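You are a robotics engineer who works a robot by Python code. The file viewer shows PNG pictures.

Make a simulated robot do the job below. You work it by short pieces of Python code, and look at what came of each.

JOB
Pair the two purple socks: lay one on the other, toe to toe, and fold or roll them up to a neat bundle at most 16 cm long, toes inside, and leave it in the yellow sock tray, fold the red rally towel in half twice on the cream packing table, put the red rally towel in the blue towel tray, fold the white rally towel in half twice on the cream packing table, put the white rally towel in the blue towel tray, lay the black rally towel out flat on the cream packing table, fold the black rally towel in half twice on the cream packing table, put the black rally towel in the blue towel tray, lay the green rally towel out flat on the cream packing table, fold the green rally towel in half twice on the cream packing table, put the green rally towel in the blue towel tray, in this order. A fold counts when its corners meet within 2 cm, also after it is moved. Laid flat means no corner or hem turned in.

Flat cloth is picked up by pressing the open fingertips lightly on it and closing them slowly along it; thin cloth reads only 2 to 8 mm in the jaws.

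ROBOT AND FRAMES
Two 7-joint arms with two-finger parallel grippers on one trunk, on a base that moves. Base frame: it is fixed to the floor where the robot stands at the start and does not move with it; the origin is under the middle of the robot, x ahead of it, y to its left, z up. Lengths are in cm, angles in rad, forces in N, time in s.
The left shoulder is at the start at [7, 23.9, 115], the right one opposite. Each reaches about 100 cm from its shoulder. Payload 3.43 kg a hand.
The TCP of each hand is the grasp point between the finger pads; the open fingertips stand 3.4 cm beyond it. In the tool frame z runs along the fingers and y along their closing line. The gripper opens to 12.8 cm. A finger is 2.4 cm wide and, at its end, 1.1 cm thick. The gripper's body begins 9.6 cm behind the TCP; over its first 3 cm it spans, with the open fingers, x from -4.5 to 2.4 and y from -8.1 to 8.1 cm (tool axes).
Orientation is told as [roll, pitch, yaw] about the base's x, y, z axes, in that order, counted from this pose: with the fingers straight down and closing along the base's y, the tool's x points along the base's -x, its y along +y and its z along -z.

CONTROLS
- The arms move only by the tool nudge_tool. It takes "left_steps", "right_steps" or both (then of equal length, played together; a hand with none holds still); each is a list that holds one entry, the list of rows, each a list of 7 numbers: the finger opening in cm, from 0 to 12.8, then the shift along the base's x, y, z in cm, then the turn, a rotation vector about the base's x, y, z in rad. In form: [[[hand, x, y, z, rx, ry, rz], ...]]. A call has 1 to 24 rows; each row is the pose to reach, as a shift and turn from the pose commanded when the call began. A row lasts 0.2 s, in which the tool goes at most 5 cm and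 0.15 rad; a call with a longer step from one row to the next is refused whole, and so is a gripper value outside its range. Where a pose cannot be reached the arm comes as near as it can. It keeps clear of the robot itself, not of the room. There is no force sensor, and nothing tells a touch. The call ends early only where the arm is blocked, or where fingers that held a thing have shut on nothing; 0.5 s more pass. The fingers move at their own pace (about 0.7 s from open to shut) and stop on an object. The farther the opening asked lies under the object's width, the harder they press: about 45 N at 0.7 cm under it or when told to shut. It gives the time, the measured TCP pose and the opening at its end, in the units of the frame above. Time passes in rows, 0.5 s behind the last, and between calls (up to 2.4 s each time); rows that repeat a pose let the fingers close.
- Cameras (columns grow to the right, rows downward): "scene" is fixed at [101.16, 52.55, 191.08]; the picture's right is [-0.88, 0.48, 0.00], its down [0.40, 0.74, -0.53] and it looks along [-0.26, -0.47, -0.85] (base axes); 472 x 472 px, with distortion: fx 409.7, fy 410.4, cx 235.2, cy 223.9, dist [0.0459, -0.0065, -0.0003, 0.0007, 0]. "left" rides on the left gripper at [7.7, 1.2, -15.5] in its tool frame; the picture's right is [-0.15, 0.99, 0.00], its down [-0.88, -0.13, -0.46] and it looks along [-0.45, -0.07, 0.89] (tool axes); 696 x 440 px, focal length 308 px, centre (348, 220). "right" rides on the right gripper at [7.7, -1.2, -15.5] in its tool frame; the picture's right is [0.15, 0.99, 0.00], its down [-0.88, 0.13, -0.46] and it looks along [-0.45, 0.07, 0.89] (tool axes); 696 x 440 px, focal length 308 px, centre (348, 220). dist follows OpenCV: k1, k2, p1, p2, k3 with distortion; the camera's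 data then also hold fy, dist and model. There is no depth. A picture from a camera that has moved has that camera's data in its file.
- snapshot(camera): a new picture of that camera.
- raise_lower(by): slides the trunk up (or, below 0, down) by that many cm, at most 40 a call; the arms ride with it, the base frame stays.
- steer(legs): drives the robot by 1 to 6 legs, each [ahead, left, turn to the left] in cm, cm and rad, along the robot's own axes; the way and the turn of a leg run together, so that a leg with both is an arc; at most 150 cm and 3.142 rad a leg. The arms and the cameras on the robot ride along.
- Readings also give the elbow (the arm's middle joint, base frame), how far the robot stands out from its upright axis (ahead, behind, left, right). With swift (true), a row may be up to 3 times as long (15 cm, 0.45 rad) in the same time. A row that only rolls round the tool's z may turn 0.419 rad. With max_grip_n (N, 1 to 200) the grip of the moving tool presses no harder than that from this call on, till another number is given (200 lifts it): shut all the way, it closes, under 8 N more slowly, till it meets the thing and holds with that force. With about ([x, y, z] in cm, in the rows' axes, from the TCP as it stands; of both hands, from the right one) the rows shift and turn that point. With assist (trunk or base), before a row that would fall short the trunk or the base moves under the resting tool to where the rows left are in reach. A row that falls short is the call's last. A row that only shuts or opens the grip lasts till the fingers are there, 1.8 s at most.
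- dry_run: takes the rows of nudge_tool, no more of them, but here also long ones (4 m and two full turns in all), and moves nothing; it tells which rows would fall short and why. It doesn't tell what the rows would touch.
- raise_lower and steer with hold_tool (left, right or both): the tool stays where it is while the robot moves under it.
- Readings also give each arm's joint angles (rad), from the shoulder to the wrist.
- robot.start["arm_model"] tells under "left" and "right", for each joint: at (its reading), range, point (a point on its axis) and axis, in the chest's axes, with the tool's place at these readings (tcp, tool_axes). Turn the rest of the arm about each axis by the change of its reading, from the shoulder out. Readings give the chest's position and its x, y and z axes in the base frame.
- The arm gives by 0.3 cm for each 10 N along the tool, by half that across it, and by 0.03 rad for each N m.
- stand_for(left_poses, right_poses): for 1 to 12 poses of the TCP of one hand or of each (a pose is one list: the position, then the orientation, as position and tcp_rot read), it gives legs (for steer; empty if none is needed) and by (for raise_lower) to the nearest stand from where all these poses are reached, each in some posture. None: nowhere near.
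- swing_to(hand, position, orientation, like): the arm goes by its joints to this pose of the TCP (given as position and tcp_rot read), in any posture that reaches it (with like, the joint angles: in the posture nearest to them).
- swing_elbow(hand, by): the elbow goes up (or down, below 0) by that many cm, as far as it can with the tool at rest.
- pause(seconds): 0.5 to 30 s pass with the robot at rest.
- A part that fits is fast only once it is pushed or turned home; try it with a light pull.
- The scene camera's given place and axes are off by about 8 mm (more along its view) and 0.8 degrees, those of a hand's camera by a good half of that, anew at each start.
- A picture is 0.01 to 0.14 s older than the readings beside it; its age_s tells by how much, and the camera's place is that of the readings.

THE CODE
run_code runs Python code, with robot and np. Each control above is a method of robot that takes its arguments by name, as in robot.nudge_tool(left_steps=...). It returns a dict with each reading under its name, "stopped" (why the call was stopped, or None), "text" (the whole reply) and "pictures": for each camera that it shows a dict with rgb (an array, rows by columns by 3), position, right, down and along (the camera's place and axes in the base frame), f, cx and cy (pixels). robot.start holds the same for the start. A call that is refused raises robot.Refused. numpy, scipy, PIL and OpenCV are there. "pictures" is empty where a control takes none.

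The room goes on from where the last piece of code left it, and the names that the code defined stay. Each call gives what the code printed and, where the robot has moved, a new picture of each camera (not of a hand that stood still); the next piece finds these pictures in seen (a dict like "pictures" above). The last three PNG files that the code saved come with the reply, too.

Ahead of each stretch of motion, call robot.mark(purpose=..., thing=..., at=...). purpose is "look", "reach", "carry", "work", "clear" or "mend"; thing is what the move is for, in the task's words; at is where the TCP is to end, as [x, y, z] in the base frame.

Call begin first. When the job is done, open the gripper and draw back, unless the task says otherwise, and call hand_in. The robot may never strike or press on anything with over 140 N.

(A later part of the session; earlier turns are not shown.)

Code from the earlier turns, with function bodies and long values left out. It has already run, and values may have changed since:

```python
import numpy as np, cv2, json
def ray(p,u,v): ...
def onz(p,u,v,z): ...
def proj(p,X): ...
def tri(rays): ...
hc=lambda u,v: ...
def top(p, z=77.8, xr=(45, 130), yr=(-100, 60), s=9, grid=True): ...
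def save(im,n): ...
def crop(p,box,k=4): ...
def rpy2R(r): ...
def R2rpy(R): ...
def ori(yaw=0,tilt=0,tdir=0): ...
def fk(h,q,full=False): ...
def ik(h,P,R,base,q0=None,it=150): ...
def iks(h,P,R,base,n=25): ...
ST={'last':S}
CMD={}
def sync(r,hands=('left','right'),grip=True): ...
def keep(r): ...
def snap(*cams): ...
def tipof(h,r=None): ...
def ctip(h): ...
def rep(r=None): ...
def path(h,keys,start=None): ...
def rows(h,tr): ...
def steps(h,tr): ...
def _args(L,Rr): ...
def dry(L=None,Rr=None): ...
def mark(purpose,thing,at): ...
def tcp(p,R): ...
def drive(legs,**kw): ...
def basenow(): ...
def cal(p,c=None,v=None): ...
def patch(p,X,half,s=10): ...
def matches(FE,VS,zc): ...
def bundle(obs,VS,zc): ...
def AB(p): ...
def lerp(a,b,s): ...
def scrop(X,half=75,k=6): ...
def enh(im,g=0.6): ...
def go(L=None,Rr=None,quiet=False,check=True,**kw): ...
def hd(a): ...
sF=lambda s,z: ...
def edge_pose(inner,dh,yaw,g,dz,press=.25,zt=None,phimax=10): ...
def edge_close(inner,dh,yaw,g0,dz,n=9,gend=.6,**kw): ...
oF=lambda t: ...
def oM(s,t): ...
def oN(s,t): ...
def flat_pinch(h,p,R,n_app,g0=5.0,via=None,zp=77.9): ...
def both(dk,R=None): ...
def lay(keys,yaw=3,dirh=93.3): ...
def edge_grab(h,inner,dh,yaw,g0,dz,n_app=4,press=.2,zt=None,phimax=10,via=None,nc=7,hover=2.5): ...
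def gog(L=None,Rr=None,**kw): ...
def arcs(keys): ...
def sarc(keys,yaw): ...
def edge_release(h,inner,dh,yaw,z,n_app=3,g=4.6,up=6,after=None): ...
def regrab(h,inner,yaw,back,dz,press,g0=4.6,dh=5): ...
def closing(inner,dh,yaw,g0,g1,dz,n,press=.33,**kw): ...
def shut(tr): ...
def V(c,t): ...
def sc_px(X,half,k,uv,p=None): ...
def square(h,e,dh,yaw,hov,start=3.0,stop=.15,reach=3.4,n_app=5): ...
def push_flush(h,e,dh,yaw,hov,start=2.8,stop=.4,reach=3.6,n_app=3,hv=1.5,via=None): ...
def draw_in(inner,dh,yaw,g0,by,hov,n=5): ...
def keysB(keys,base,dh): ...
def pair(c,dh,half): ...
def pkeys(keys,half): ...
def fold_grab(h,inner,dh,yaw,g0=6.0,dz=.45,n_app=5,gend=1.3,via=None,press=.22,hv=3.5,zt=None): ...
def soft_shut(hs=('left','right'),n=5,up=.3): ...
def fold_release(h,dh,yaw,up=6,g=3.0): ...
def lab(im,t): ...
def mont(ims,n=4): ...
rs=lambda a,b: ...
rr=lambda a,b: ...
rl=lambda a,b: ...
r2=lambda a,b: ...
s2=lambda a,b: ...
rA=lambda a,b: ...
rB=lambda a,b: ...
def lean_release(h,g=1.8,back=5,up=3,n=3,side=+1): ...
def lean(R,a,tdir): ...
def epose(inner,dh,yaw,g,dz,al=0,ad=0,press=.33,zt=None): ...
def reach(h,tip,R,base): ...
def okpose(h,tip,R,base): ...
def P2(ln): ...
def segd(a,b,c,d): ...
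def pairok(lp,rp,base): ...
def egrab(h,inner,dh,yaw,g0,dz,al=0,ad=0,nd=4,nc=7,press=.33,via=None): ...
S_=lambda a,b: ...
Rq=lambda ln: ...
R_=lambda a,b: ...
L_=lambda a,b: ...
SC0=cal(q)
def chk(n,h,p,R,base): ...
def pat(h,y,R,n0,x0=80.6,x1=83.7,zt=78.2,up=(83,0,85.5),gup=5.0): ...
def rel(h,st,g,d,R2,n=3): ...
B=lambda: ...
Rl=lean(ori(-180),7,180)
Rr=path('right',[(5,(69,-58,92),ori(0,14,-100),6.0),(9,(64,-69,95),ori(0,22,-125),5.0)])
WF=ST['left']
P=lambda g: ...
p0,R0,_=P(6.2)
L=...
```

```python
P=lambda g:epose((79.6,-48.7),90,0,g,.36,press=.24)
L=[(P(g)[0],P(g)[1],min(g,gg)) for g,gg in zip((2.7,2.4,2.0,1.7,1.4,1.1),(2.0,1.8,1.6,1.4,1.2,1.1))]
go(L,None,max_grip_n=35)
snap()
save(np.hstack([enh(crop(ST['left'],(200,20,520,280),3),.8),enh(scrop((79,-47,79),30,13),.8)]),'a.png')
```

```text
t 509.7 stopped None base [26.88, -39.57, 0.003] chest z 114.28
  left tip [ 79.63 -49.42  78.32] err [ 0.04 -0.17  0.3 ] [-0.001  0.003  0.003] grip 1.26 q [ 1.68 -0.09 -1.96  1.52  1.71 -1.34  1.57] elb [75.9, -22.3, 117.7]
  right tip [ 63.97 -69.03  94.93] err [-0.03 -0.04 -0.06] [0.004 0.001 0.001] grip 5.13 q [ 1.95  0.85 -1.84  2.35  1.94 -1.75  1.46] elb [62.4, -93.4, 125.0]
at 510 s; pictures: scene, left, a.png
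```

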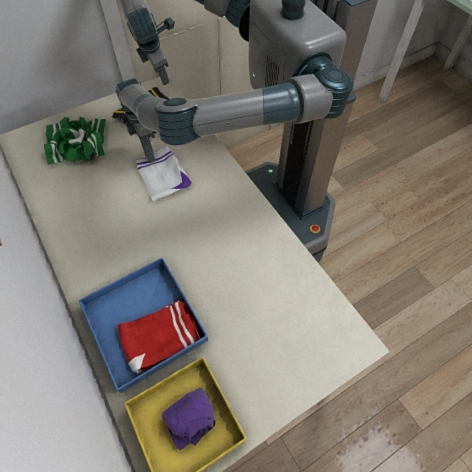

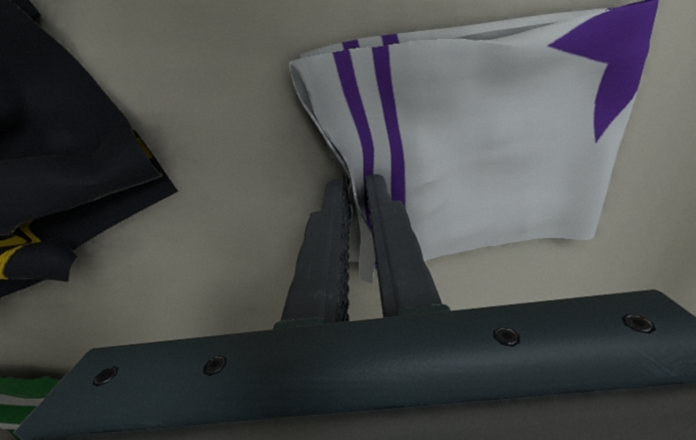

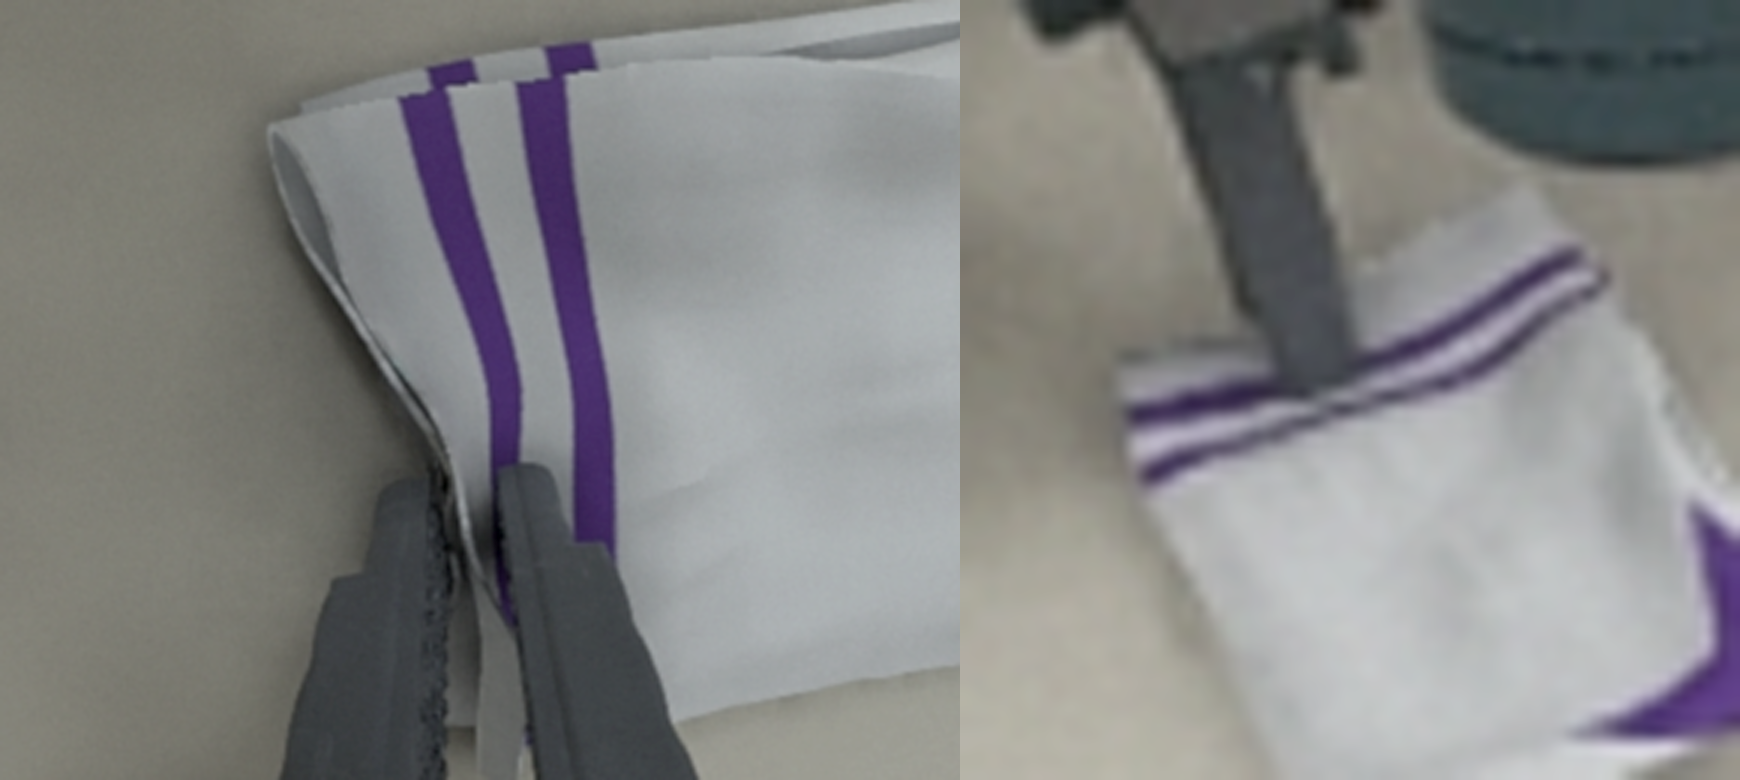

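```python
mark('carry','white rally towel',(79.6,-47.5,89))
p=ctip('left');Rv=ori(0)
L=path('left',[(2,p+[0,0,.25],None,0.6),(1,p+[0,.05,.3],None,0.0),(2,p+[0,.1,.5],None,0.0),(6,(79.6,-47.5,85.5),Rv,0.0)])
go(L,None,max_grip_n=25)
snap()
save(np.hstack([enh(crop(ST['left'],(200,20,520,280),3),.8),enh(scrop((79,-45,81),30,13),.8)]),'a.png')
save(enh(crop(ST['right'],(470,230,696,400),5),1.),'b.png')
```

```text
t 512.4 stopped None base [26.88, -39.56, 0.003] chest z 114.22
  left tip [ 79.59 -47.5   85.52] err [ 0.   -0.01  0.02] [ 0.003  0.002 -0.   ] grip 0.33 q [ 1.77  0.08 -1.86  1.7   1.74 -1.28  1.57] elb [75.8, -15.1, 121.9]
  right tip [ 63.98 -68.97  94.96] err [-0.02  0.02 -0.03] [0.004 0.001 0.001] grip 5.13 q [ 1.96  0.85 -1.84  2.35  1.95 -1.75  1.46] elb [62.4, -93.4, 124.9]
at 512 s; pictures: scene, left, a.png, b.png
```

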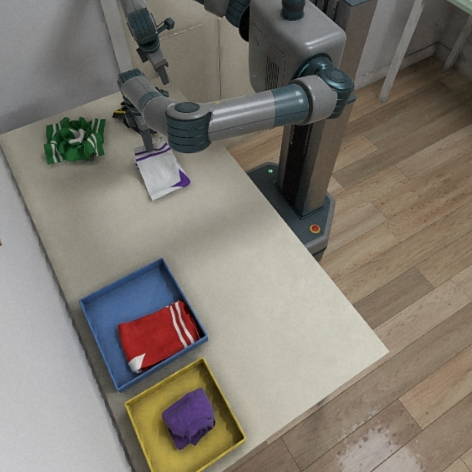

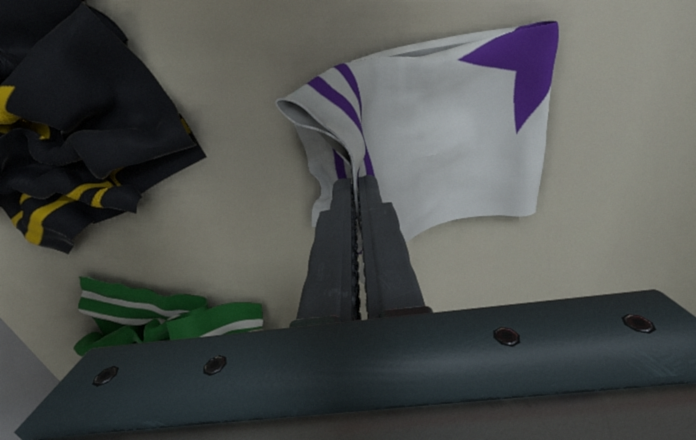

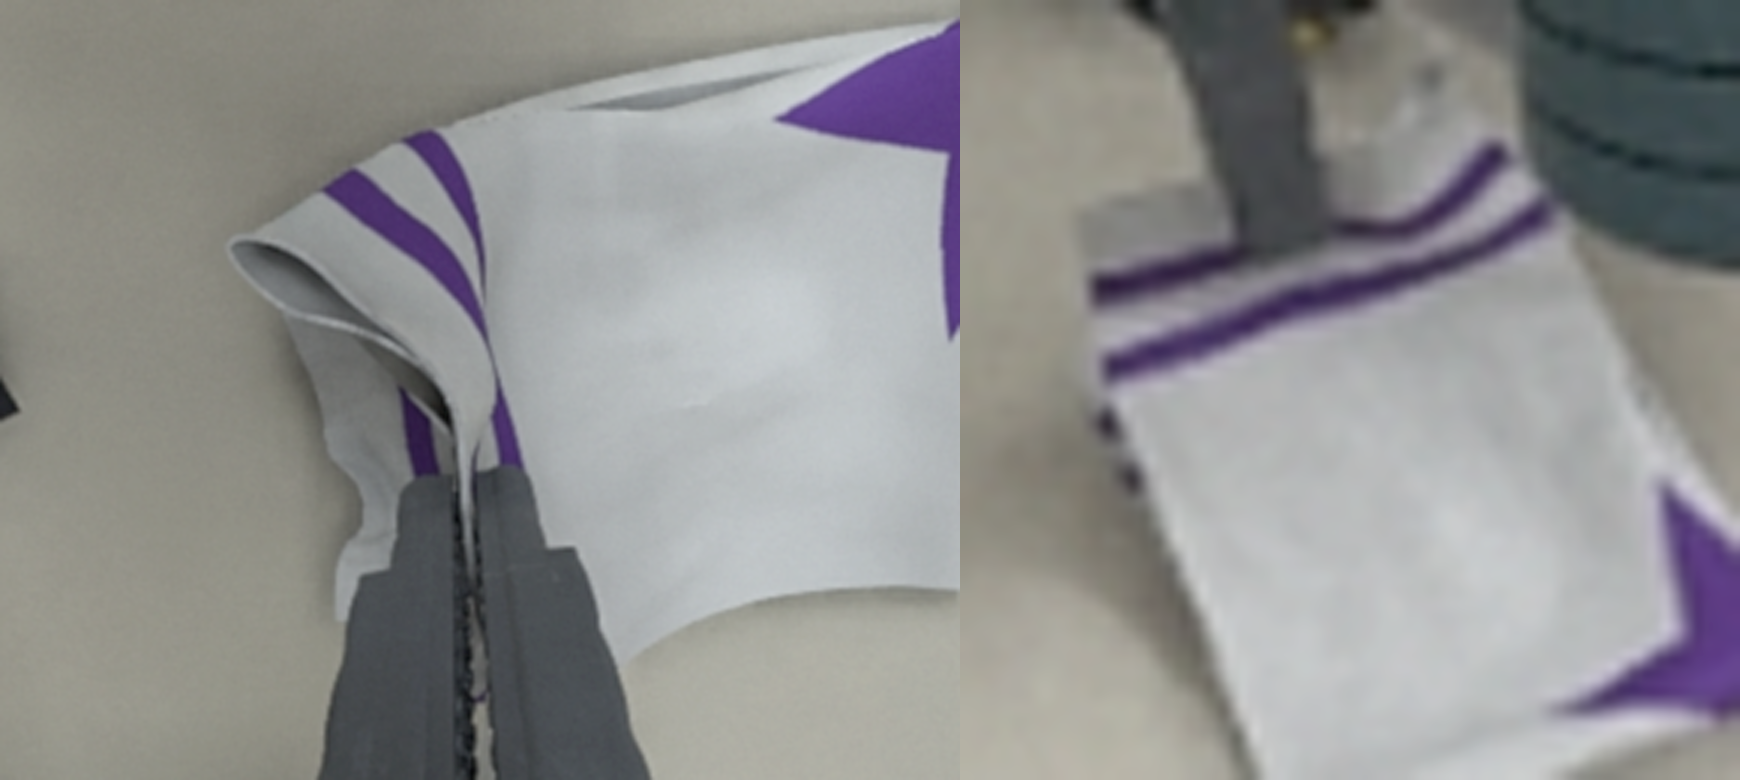

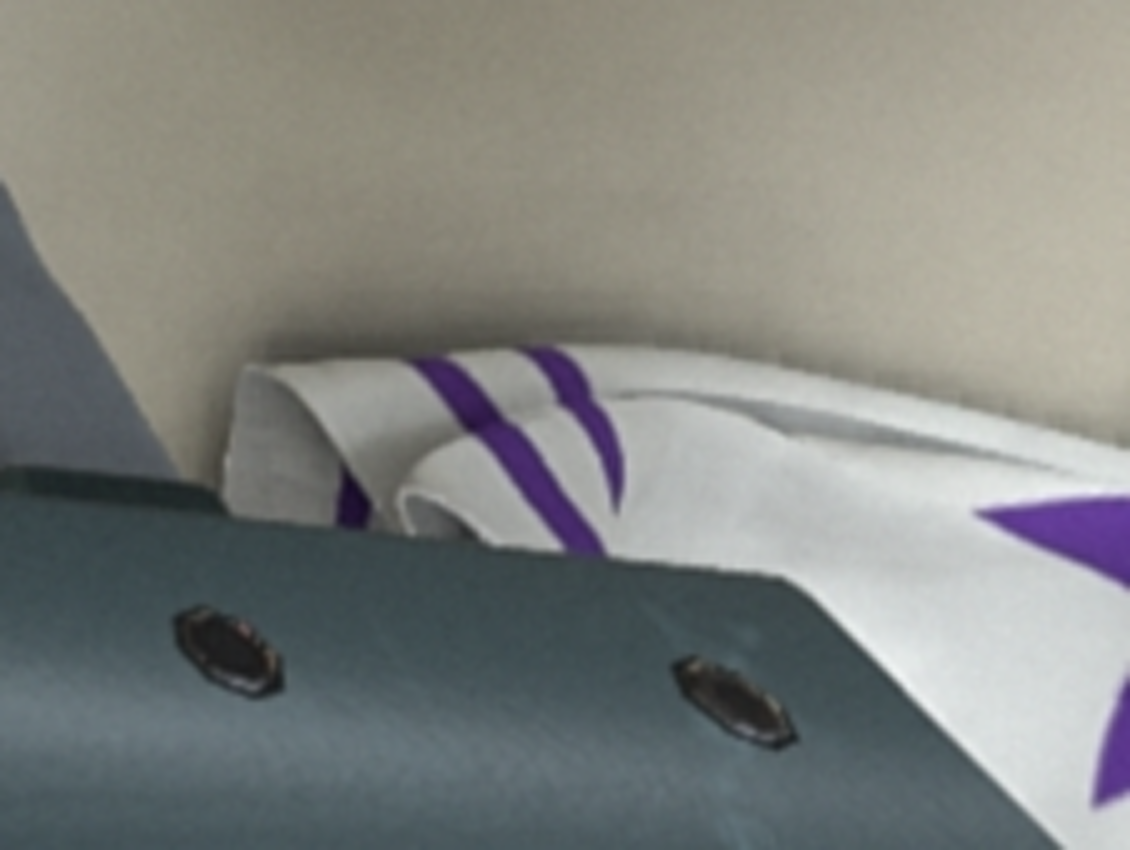

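```python
mark('mend','white rally towel',(79.6,-50.5,83))
L=path('left',[(4,(79.6,-47.9,82.3),ori(0,13,90),None),(4,(79.6,-49.1,79.9),ori(0,26,90),None)])
go(L,None,max_grip_n=25)
snap()
save(np.hstack([enh(crop(ST['left'],(200,20,520,280),3),.8),enh(scrop((79,-45,81),30,13),.8)]),'a.png')
save(enh(top(cal(ST['left']),79.3,xr=(66,90),yr=(-58,-28),s=30),.8),'b.png')
save(enh(top(cal(ST['scene']),78.9,xr=(66,90),yr=(-58,-24),s=30),.8),'c.png')
```

```text
t 514.6 stopped None base [26.88, -39.56, 0.003] chest z 114.25
  left tip [ 79.62 -49.14  79.92] err [ 0.03 -0.03  0.02] [-0.002  0.002  0.004] grip 0.33 q [ 1.7  -0.28 -2.04  1.3   1.81 -1.58  1.5 ] elb [73.8, -30.2, 118.0]
  right tip [ 63.99 -68.99  94.93] err [-0.01 -0.   -0.06] [0.004 0.001 0.001] grip 5.13 q [ 1.95  0.84 -1.84  2.35  1.95 -1.75  1.46] elb [62.5, -93.3, 125.01]
at 515 s; pictures: scene, left, a.png, b.png, c.png
```

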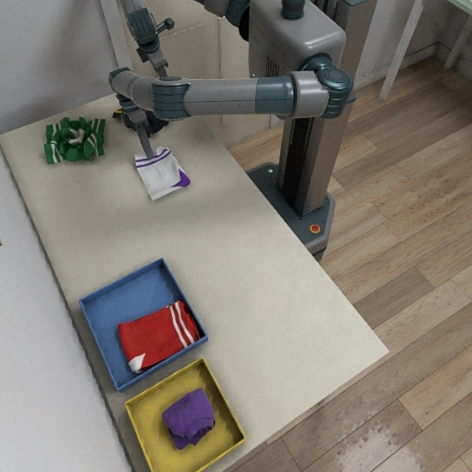

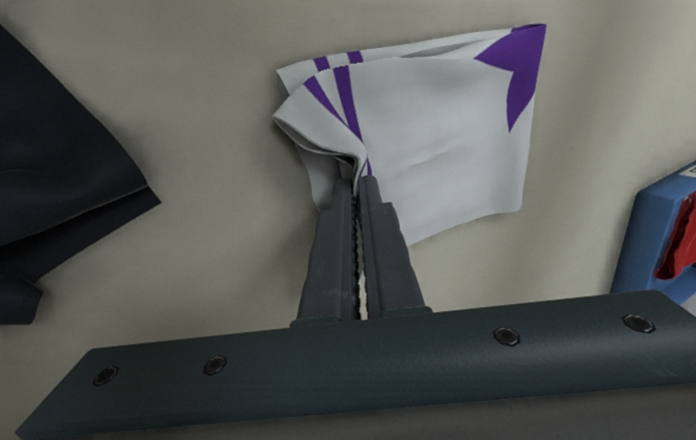

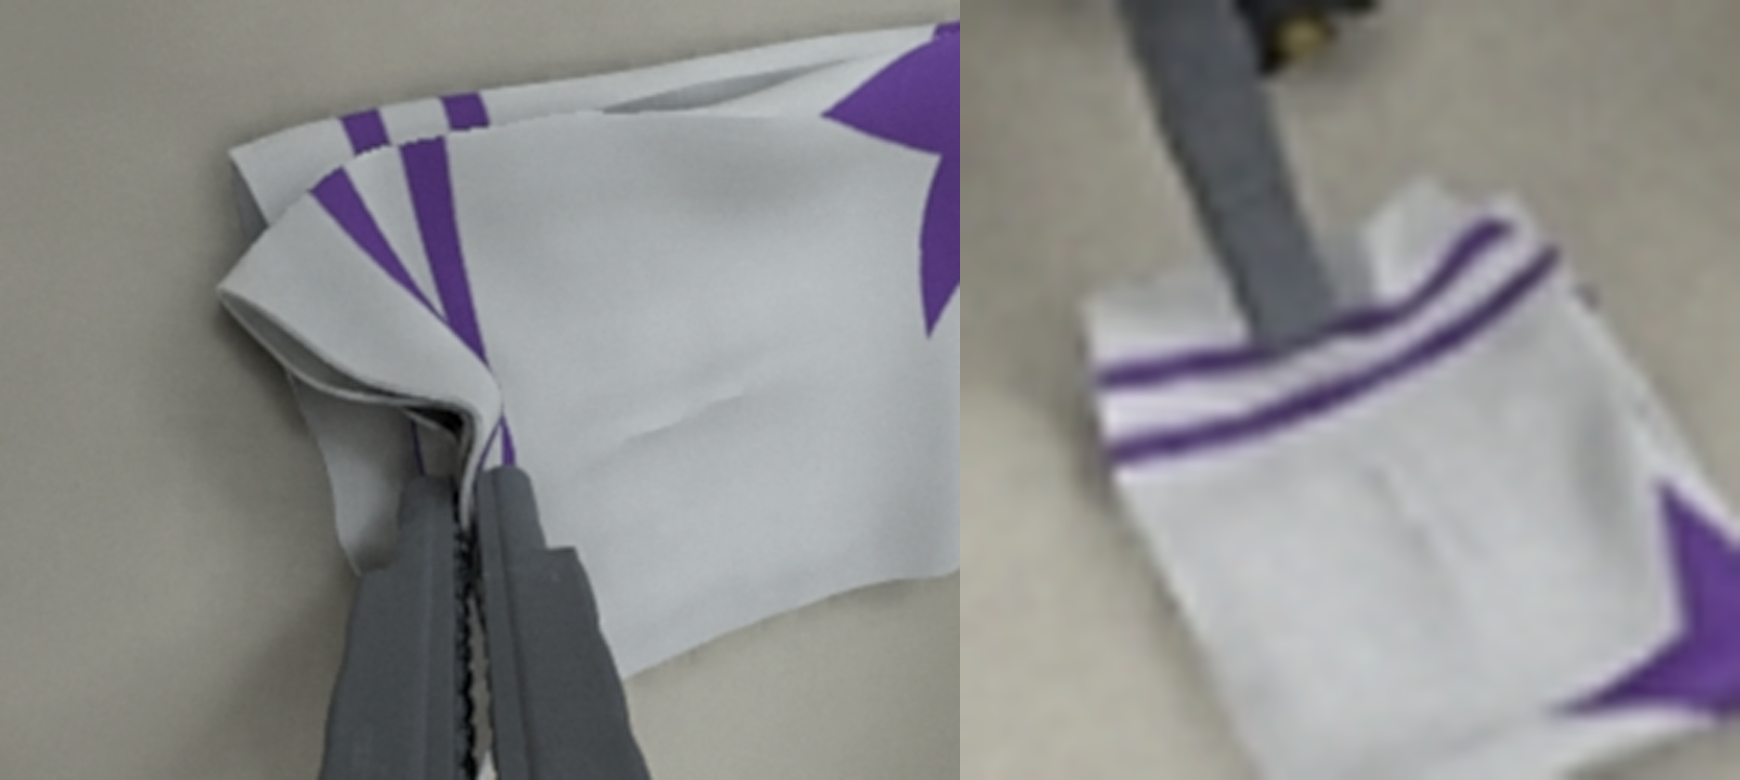

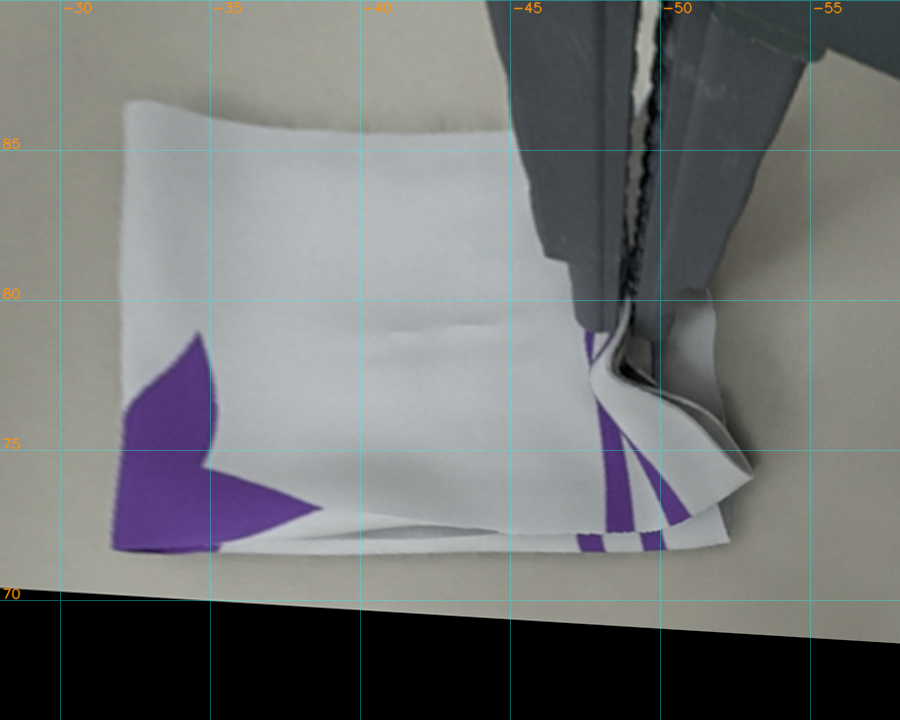

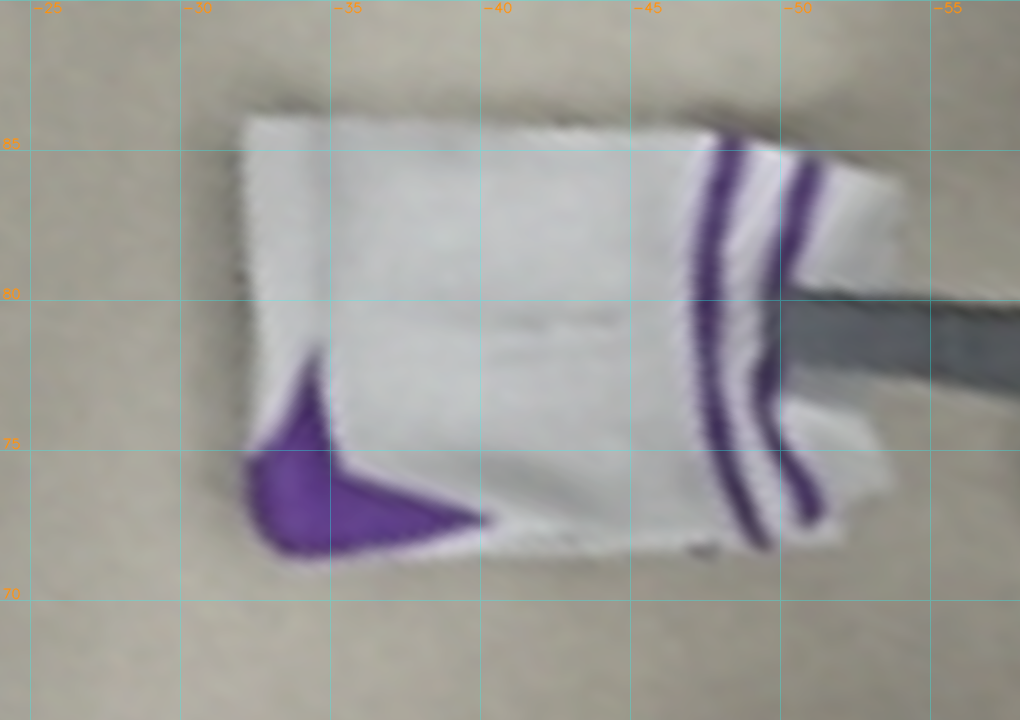

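```python
mark('mend','white rally towel',(82.5,-51.5,88))
st=(ctip('left'),CMD['left'][1],0)
p=ctip('left');R=CMD['left'][1]
L=path('left',[(1,p+[0,.15,0],None,None)])
L+=rel('left',L[-1],2.8,np.array([0,-2,4.2]),ori(0,20,90))
L+=path('left',[(4,(83,-51.5,84.5),ori(0,3,90),7.0)],start=L[-1])
go(L,None)
snap()
save(enh(crop(ST['left'],(200,20,520,280),4),.8),'a.png')
save(enh(top(cal(ST['left']),78.7,xr=(66,90),yr=(-58,-28),s=30),.8),'b.png')
save(enh(top(cal(ST['scene']),78.9,xr=(66,90),yr=(-58,-24),s=30),.8),'c.png')
```

```text
t 517.5 stopped None base [26.88, -39.56, 0.003] chest z 114.34
  left tip [ 83.03 -51.54  84.53] err [ 0.03 -0.05  0.02] [0.004 0.    0.002] grip 6.99 q [ 1.74 -0.05 -1.87  1.46  1.77 -1.35  1.46] elb [75.8, -20.9, 120.4]
  right tip [ 63.99 -69.01  94.92] err [-0.01 -0.02 -0.07] [0.004 0.001 0.001] grip 5.13 q [ 1.95  0.85 -1.84  2.36  1.94 -1.74  1.46] elb [62.4, -93.4, 125.0]
at 517 s; pictures: scene, left, a.png, b.png, c.png
```

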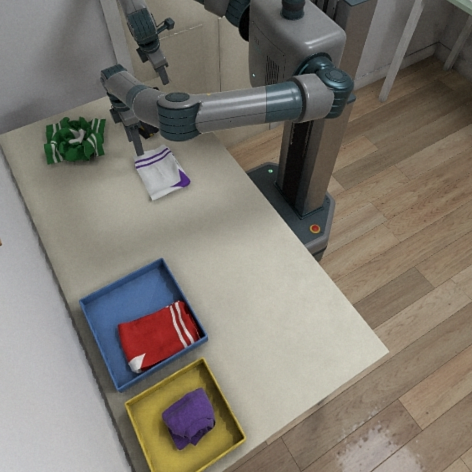

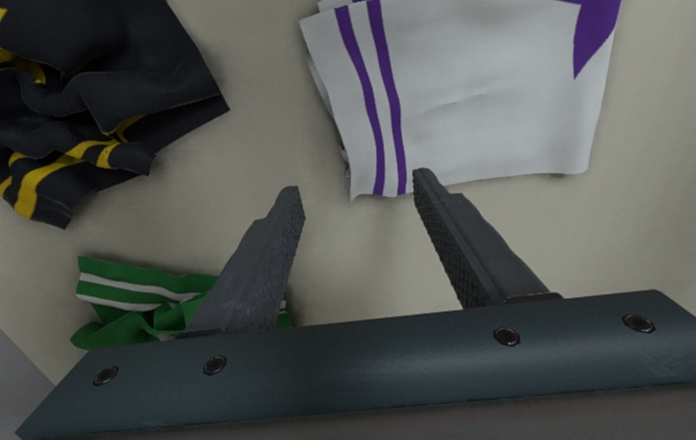

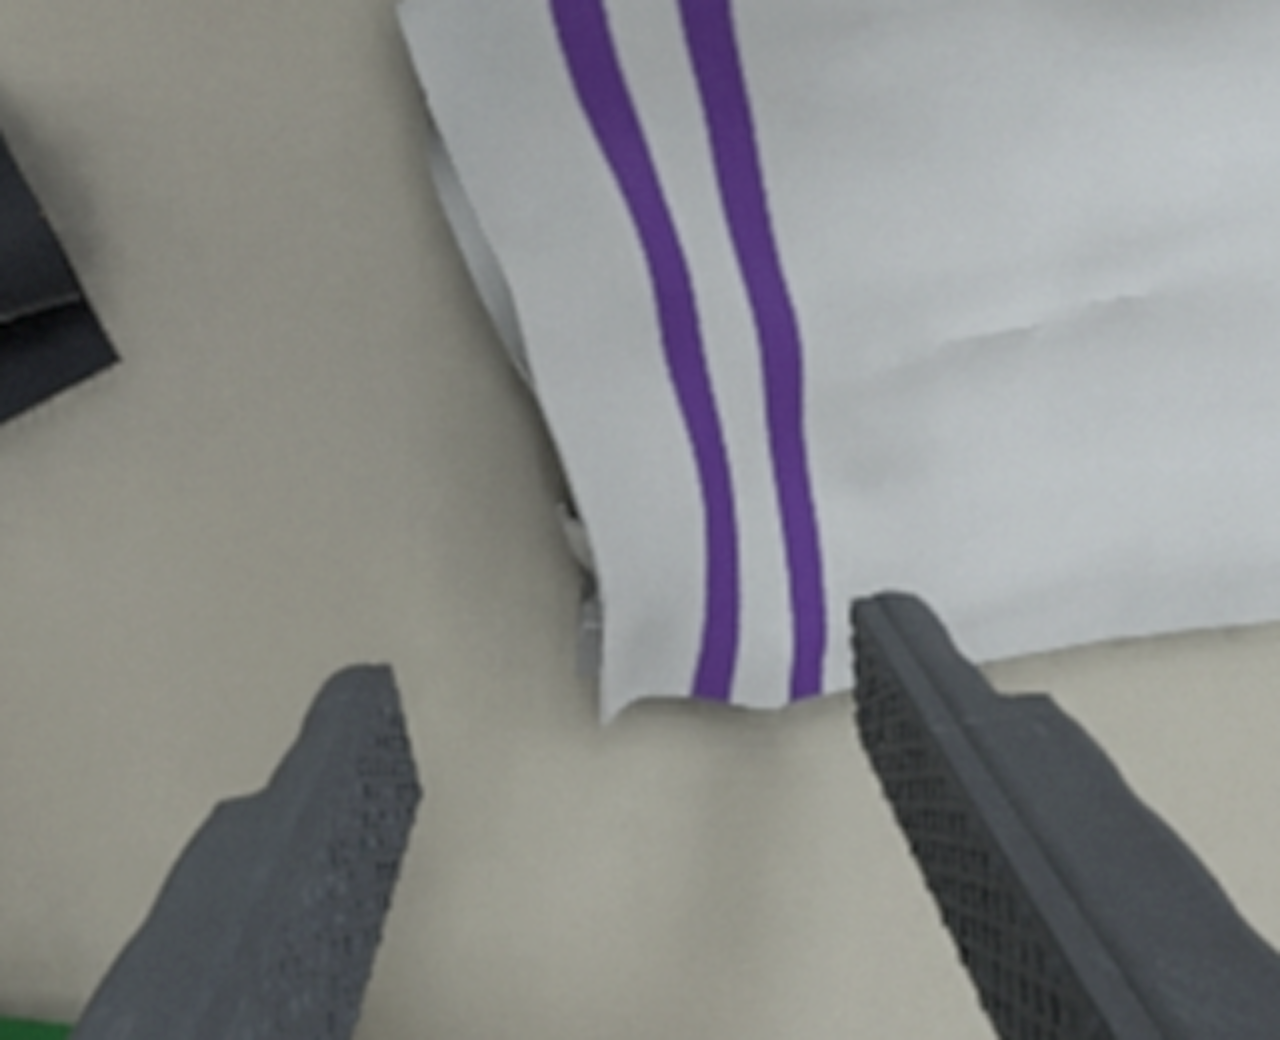

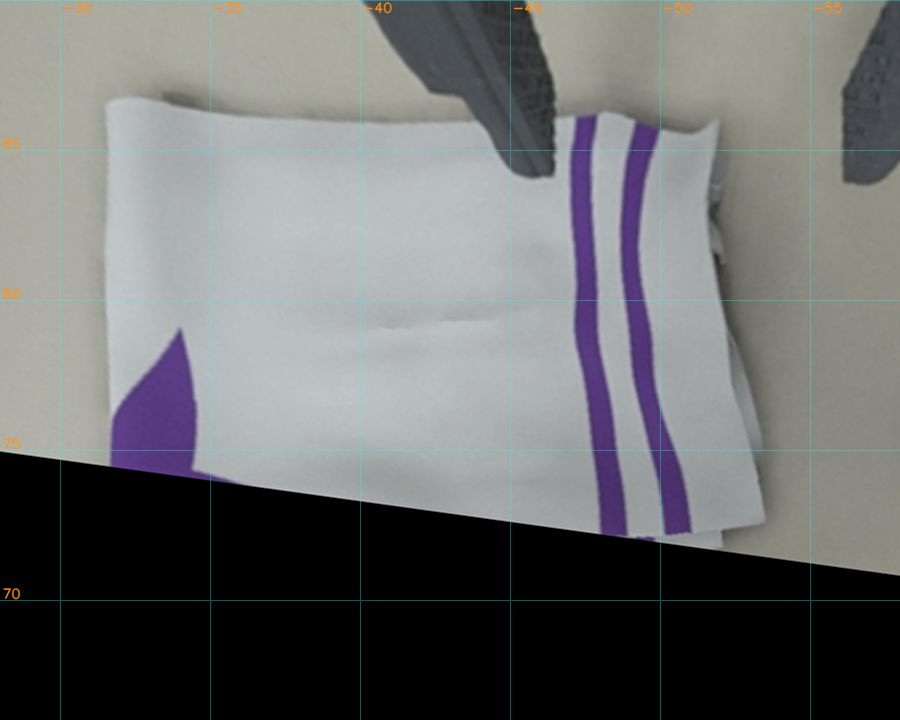

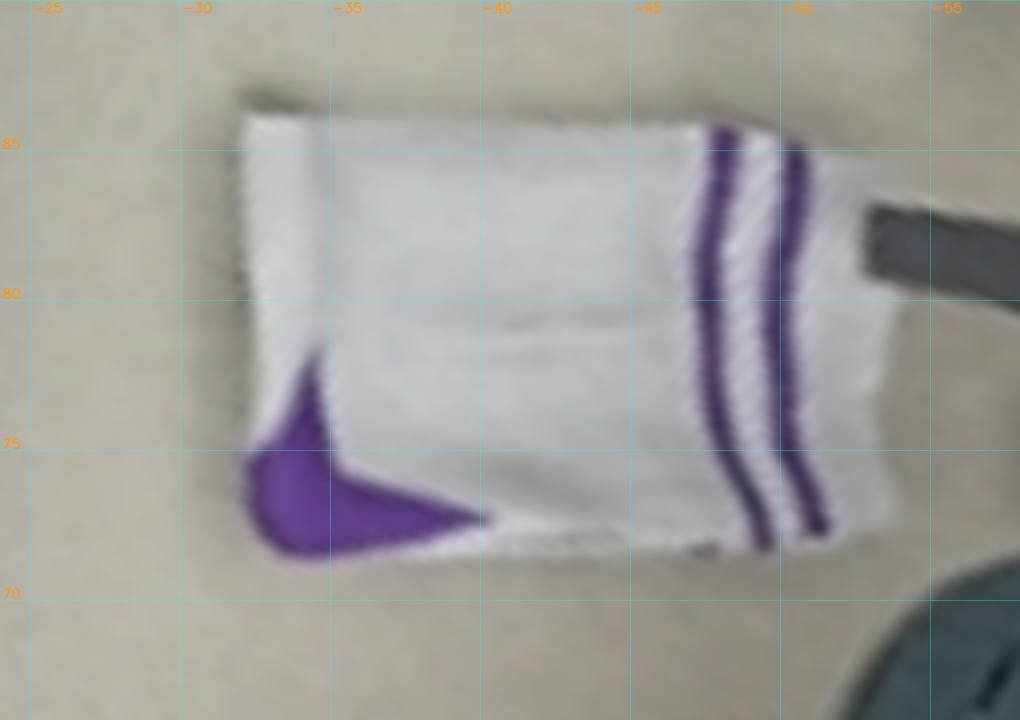

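```python
def campos(h,p,R):
    return tcp(p,R)+R@np.array([7.7,1.2 if h=='left' else -1.2,-15.5])
for p,R in (((84,-63,84),ori(90,25,90)),((86,-62,83),ori(100,30,100)),((88,-60,82),ori(115,35,115)),((89,-58,82),ori(130,40,130)),((90,-57,82),ori(140,40,140)),((87,-61,82),ori(110,45,110))):
    q,e,el=ik('right',tcp(p,R),R,B(),q0=ST['last']['right_joint angles'],it=300)
    c=campos('right',p,R);d=c-np.array([83,-52,79])
    print(p,round(e,2),q.round(2),el.round(1),'cam',c.round(1),'elev',np.degrees(np.arctan2(d[2],np.hypot(*d[:2]))).round(0),np.linalg.norm(d).round(1))
print(onz(SC0,230,147.5,0).round(1),onz(SC0,270,130,0).round(1),onz(SC0,330,102.5,0).round(1))
```

```text
(84, -63, 84) 0.0 [ 1.53  1.   -1.68  1.86  1.82 -1.12 -0.8 ] [ 59.4 -97.6 113.1] cam [ 85.2 -78.   97.9] elev 36.0 32.2
(86, -62, 83) 0.0 [ 1.46  0.94 -1.63  1.68  1.96 -1.17 -1.12] [ 61.5 -95.8 111.3] cam [ 90.  -77.7  95.5] elev 32.0 31.3
(88, -60, 82) 0.0 [ 1.4   0.79 -1.57  1.43  2.09 -1.34 -1.48] [ 65.6 -91.5 109. ] cam [ 96.3 -75.   93.1] elev 28.0 30.1
(89, -58, 82) 0.0 [ 1.37  0.63 -1.53  1.16  2.14 -1.57 -1.77] [ 69.5 -85.7 107.4] cam [101.5 -71.1  91.5] elev 25.0 29.4
(90, -57, 82) 0.01 [ 1.38  0.51 -1.53  1.    2.11 -1.71 -1.95] [ 72.  -81.2 107.4] cam [104.6 -67.7  91.5] elev 25.0 29.5
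(87, -61, 82) 0.02 [ 1.33  0.86 -1.54  1.4   2.24 -1.3  -1.55] [ 63.3 -93.6 107.4] cam [ 94.6 -78.3  89.9] elev 21.0 30.7
[  17.3 -105.4    0. ] [ -12.6 -106.2    0. ] [ -61.4 -108.4    0. ]
at 517 s; pictures: none, as the robot has not moved
```

```python
def elbows(h,tr,base=None):
    q=ST['last'][h+'_joint angles'];out=[]
    for p,R,g in tr:
        q,e,el=ik(h,tcp(p,R),R,base or B(),q0=q,it=100);out.append((round(float(el[1])),round(float(el[2])),round(float(e),1)))
    return out
Rr=path('right',[(7,(78,-73,94),ori(50,15,-110),6),(7,(90,-69,90),ori(100,10,170),7),(7,(89.6,-58.9,83),ori(130,40,130),8)])
print(steps('right',Rr));print(elbows('right',Rr))
def hand_pts(h,p,R,g):
    T=tcp(p,R);pts=[]
    for z in (-9.6,-12.6):
        for x in (-4.5,2.4):
            for y in (-8.1,-4,0,4,8.1): pts.append((x,y,z))
    for z in (3.4,0,-3,-6):
        for s in (-1,1): pts.append((0,s*(g/2+.7),z))
    for z in (-15,-19,-23,-27):
        for a in range(0,360,60): pts.append((4.5*np.cos(np.radians(a)),4.5*np.sin(np.radians(a)),z))
    for d in ((2.5,0,0),(0,2.5,0),(0,-2.5,0),(0,0,2),(0,0,-2.5)): pts.append(np.array([7.7,1.2 if h=='left' else -1.2,-15.5])+d)
    return T+np.array(pts)@R.T
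def clear(L,Rr):
    n=max(len(L or []),len(Rr or []));o=[]
    for i in range(n):
        a=L[i] if L else (ctip('left'),CMD['left'][1],CMD['left'][2]);b=Rr[i] if Rr else (ctip('right'),CMD['right'][1],CMD['right'][2])
        A,Bp=hand_pts('left',*a),hand_pts('right',*b)
        o.append(round(float(np.linalg.norm(A[:,None]-Bp[None],axis=2).min()),1))
    return o
print(clear(None,Rr))
```

```text
(np.float64(2.38), 0.134)
[(-94, 124, 0.0), (-95, 124, 0.0), (-95, 123, 0.0), (-95, 123, 0.0), (-95, 122, 0.0), (-95, 122, 0.0), (-95, 122, 0.0), (-95, 121, 0.0), (-94, 121, 0.0), (-94, 120, 0.0), (-93, 120, 0.0), (-92, 119, 0.0), (-91, 118, 0.0), (-90, 118, 0.0), (-90, 116, 0.0), (-90, 115, 0.0), (-90, 114, 0.0), (-89, 112, 0.0), (-88, 111, 0.0), (-87, 109, 0.0), (-86, 108, 0.0)]
[5.5, 5.6, 5.8, 6.1, 6.6, 6.4, 6.3, 6.5, 6.4, 6.3, 6.5, 6.8, 6.5, 6.4, 6.6, 6.5, 6.3, 6.1, 6.1, 5.9, 5.6]
at 517 s; pictures: none, as the robot has not moved
```

```python
print(ST['last']['stands out'])
mark('look','white rally towel',(91,-60.5,85.6))
r=robot.swing_elbow(hand='right',by=9);keep(r);print(r['right_elbow'],r['stands out'])
Rr=path('right',[(7,(78,-72,94),ori(50,15,-110),6),(7,(90,-68.5,90),ori(100,10,170),7),(7,(89.6,-58.9,83),ori(130,40,130),8)])
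e=elbows('right',Rr);print(e,clear(None,Rr))
if min(x[0] for x in e)>=-92:
    go(None,Rr[:6]);print(ST['last']['stands out'])
```

```text
[61.0, 30.0, 30.0, 62.0]
[60.9, -90.8, 132.8] [61.0, 30.0, 30.0, 60.0]
[(-92, 132, 0.0), (-92, 131, 0.0), (-92, 131, 0.0), (-93, 130, 0.0), (-93, 129, 0.0), (-93, 129, 0.0), (-93, 128, 0.0), (-93, 128, 0.0), (-92, 127, 0.0), (-92, 126, 0.0), (-91, 125, 0.0), (-90, 124, 0.0), (-89, 123, 0.0), (-89, 122, 0.0), (-89, 121, 0.0), (-89, 119, 0.0), (-89, 118, 0.0), (-89, 116, 0.0), (-88, 115, 0.0), (-87, 113, 0.0), (-86, 111, 0.0)] [5.4, 5.2, 5.2, 5.4, 5.7, 5.9, 5.7, 5.7, 5.8, 5.9, 6.1, 6.3, 6.1, 6.0, 6.2, 6.2, 6.1, 6.0, 5.9, 5.8, 5.6]
at 519 s; pictures: scene
```

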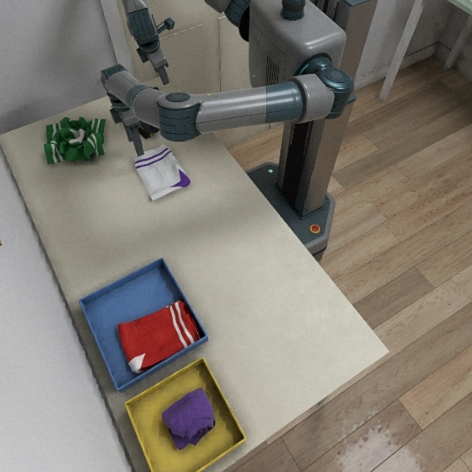

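```python
snap('right');pr=cal(ST['right'])
def az(p,u,v):
    o,d=ray(p,u,v);return o[:2],d[:2]/np.linalg.norm(d[:2])
def inter(a,b):
    t=np.linalg.solve(np.array([a[1],-b[1]]).T,b[0]-a[0]);return (a[0]+t[0]*a[1]).round(1)
for (ru,rv),(su,sv) in ((((20,138),(118,0))),((20,138),(136,82)),((20,197),(100,0)),((20,197),(124,88))):
    print(inter(az(pr,ru,rv),az(SC0,su,sv)))
print(tri([ray(pr,97,48),ray(SC0,151,42)]))
save(cv2.resize(pr['rgb'][:300,:350],None,fx=3,fy=3,interpolation=cv2.INTER_CUBIC),'a.png')
```

```text
[ 65.7 -99.7]
[  66.1 -102. ]
[  71.7 -101.7]
[  71.9 -102.3]
(array([  55.98723944, -101.75459093,   86.43768254]), [0.19, 0.19])
at 519 s; pictures: a.png
```

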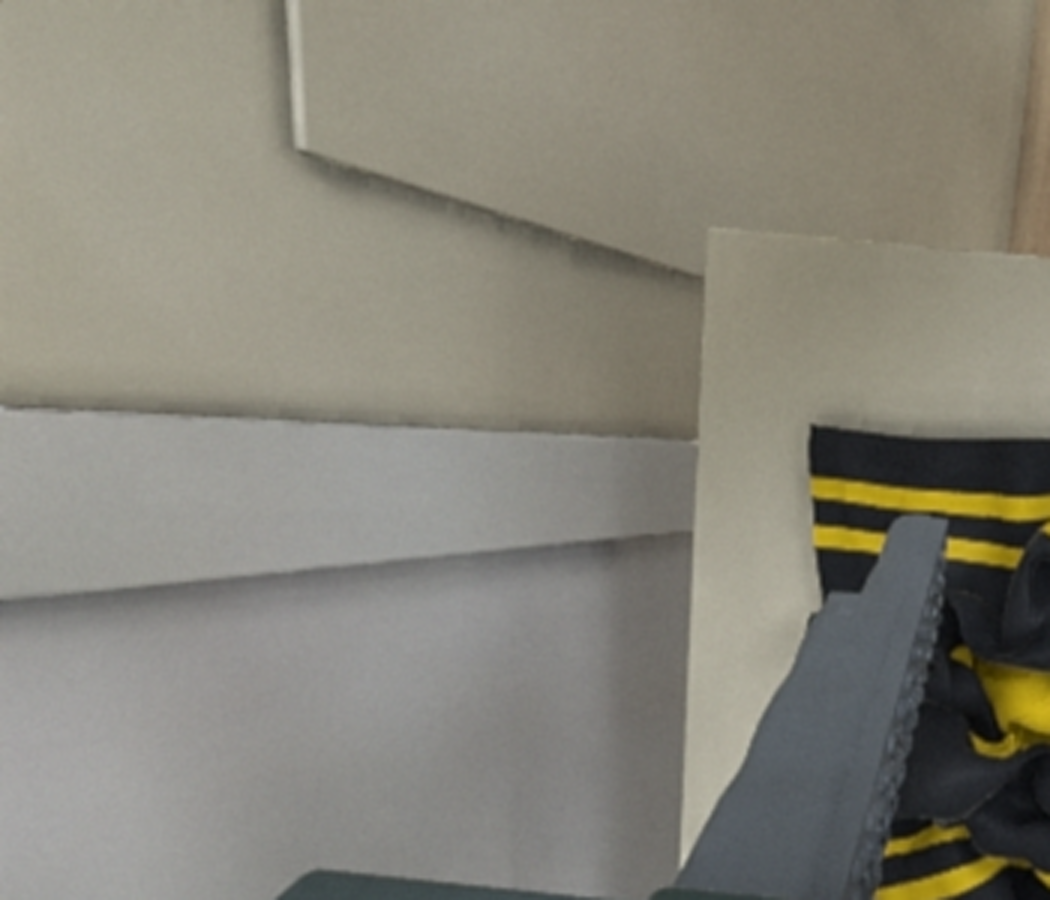

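```python
mark('look','white rally towel',(91,-60.5,85.6))
keepcmd={h:list(CMD[h]) for h in CMD}
drive([[0,5,0]],hold_tool='both');print(ST['last']['stands out'])
Rr=path('right',[(7,(78,-72,94),ori(50,15,-110),6),(7,(90,-68.5,90),ori(100,10,170),7),(7,(89.6,-58.9,83),ori(130,40,130),8)])
e=elbows('right',Rr);print(e,clear(None,Rr))
if min(x[0] for x in e)>=-91:
    go(None,Rr[:7],quiet=True);print(ST['last']['stands out'],ST['last']['right_elbow'])
    if ST['last']['right_elbow'][1]>-91.5:
        go(None,Rr[7:])
        snap()
        save(enh(crop(ST['right'],(180,90,500,320),4)[::-1,::-1].copy(),1.0),'a.png')
```

```text
t 520.4 stopped None base [26.59, -34.47, 0.0] chest z 114.3
  left tip [ 82.99 -51.69  84.44] err [0. 0. 0.] [0. 0. 0.] grip 6.99 q [ 1.72 -0.17 -1.86  1.31  1.79 -1.36  1.44] elb [74.9, -21.0, 119.6]
  right tip [ 64.01 -69.16  94.9 ] err [0. 0. 0.] [0. 0. 0.] grip 5.13 q [ 2.27  0.89 -2.25  2.36  1.92 -1.58  1.25] elb [57.0, -90.2, 131.3]
[61.0, 30.0, 31.0, 64.0]
[(-91, 130, 0.0), (-91, 130, 0.0), (-91, 130, 0.0), (-91, 129, 0.0), (-91, 129, 0.0), (-91, 128, 0.0), (-90, 128, 0.0), (-90, 127, 0.0), (-90, 127, 0.0), (-89, 126, 0.0), (-88, 125, 0.0), (-87, 124, 0.0), (-86, 123, 0.0), (-86, 123, 0.0), (-86, 121, 0.0), (-86, 120, 0.0), (-86, 118, 0.0), (-85, 117, 0.0), (-84, 115, 0.0), (-83, 113, 0.0), (-82, 112, 0.0)] [5.3, 5.1, 5.0, 5.2, 5.5, 5.8, 5.7, 5.6, 5.6, 5.9, 6.1, 6.2, 6.0, 5.9, 6.1, 6.1, 5.9, 5.8, 5.7, 5.6, 5.3]
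[61.0, 30.0, 31.0, 65.0] [58.9, -90.9, 126.7]
t 525.8 stopped None base [26.6, -34.47, 0.0] chest z 114.35
  left tip [ 82.98 -51.6   84.46] err [-0.02  0.09  0.02] [ 0.    -0.002 -0.   ] grip 6.99 q [ 1.72 -0.17 -1.86  1.32  1.79 -1.36  1.44] elb [74.9, -20.9, 119.7]
  right tip [ 89.61 -58.75  83.02] err [0.02 0.14 0.02] [ 0.     0.002 -0.001] grip 8.04 q [ 1.49  0.67 -1.72  1.1   2.27 -1.58 -1.91] elb [69.0, -82.61, 111.0]
at 526 s; pictures: scene, right, a.png
```

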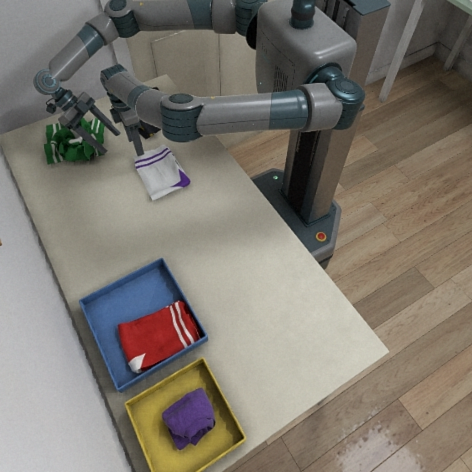

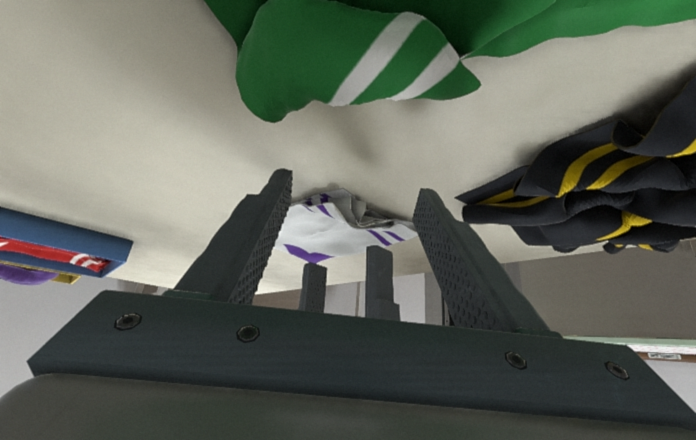

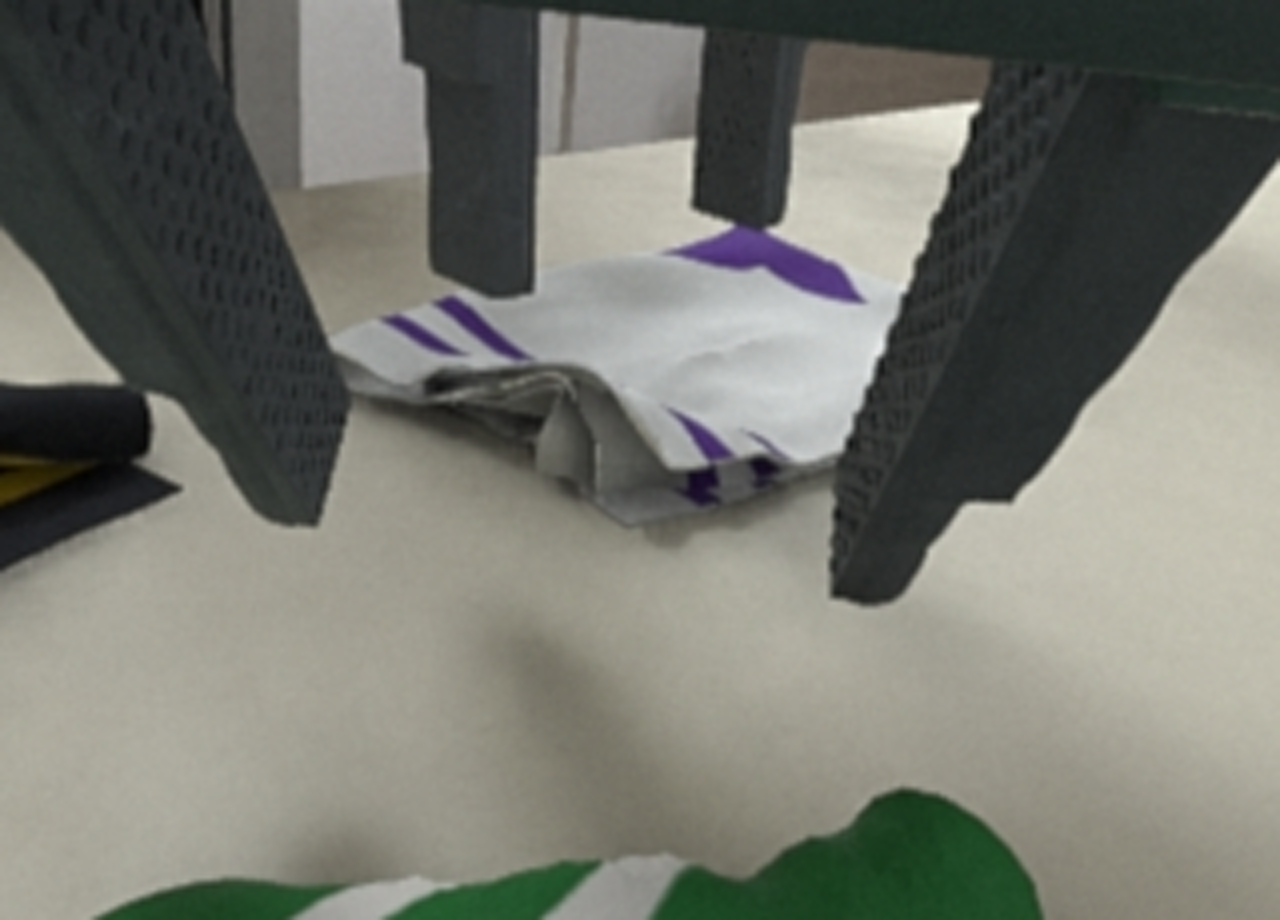

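```python
def avg(c,n=6):
    ims=[]
    for i in range(n):
        snap(c);ims.append(ST[c]['rgb'].astype(float))
    q=dict(ST[c]);q['rgb']=np.mean(ims,0).round().astype(np.uint8);ST[c]=q;return q
pr=avg('right');pl=avg('left')
def zoom(p,box,k,flip=False,lo=None,hi=None,g=1.0,grid=10):
    x0,y0,x1,y1=box
    im=cv2.resize(p['rgb'][y0:y1,x0:x1].astype(np.float32),None,fx=k,fy=k,interpolation=cv2.INTER_LANCZOS4)
    lo=np.percentile(im,1) if lo is None else lo;hi=np.percentile(im,99.5) if hi is None else hi
    im=(255*np.clip((im-lo)/(hi-lo),0,1)**g).astype(np.uint8)
    if flip: im=im[::-1,::-1]
    im=np.ascontiguousarray(im)
    for u in range((x0//grid+1)*grid,x1,grid):
        c=int((u-x0+.5)*k);c=im.shape[1]-c if flip else c
        cv2.line(im,(c,0),(c,8),(255,255,0),1);cv2.putText(im,str(u),(c-12,20),0,.4,(255,128,0),1)
    for v in range((y0//grid+1)*grid,y1,grid):
        c=int((v-y0+.5)*k);c=im.shape[0]-c if flip else c
        cv2.line(im,(0,c),(8,c),(255,255,0),1);cv2.putText(im,str(v),(10,c+4),0,.4,(255,128,0),1)
    return im
save(zoom(pr,(290,175,420,245),11,True,g=.8),'a.png')
save(zoom(pl,(300,100,410,215),9,False,g=.8),'b.png')
```

```text
at 526 s; pictures: a.png, b.png
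```

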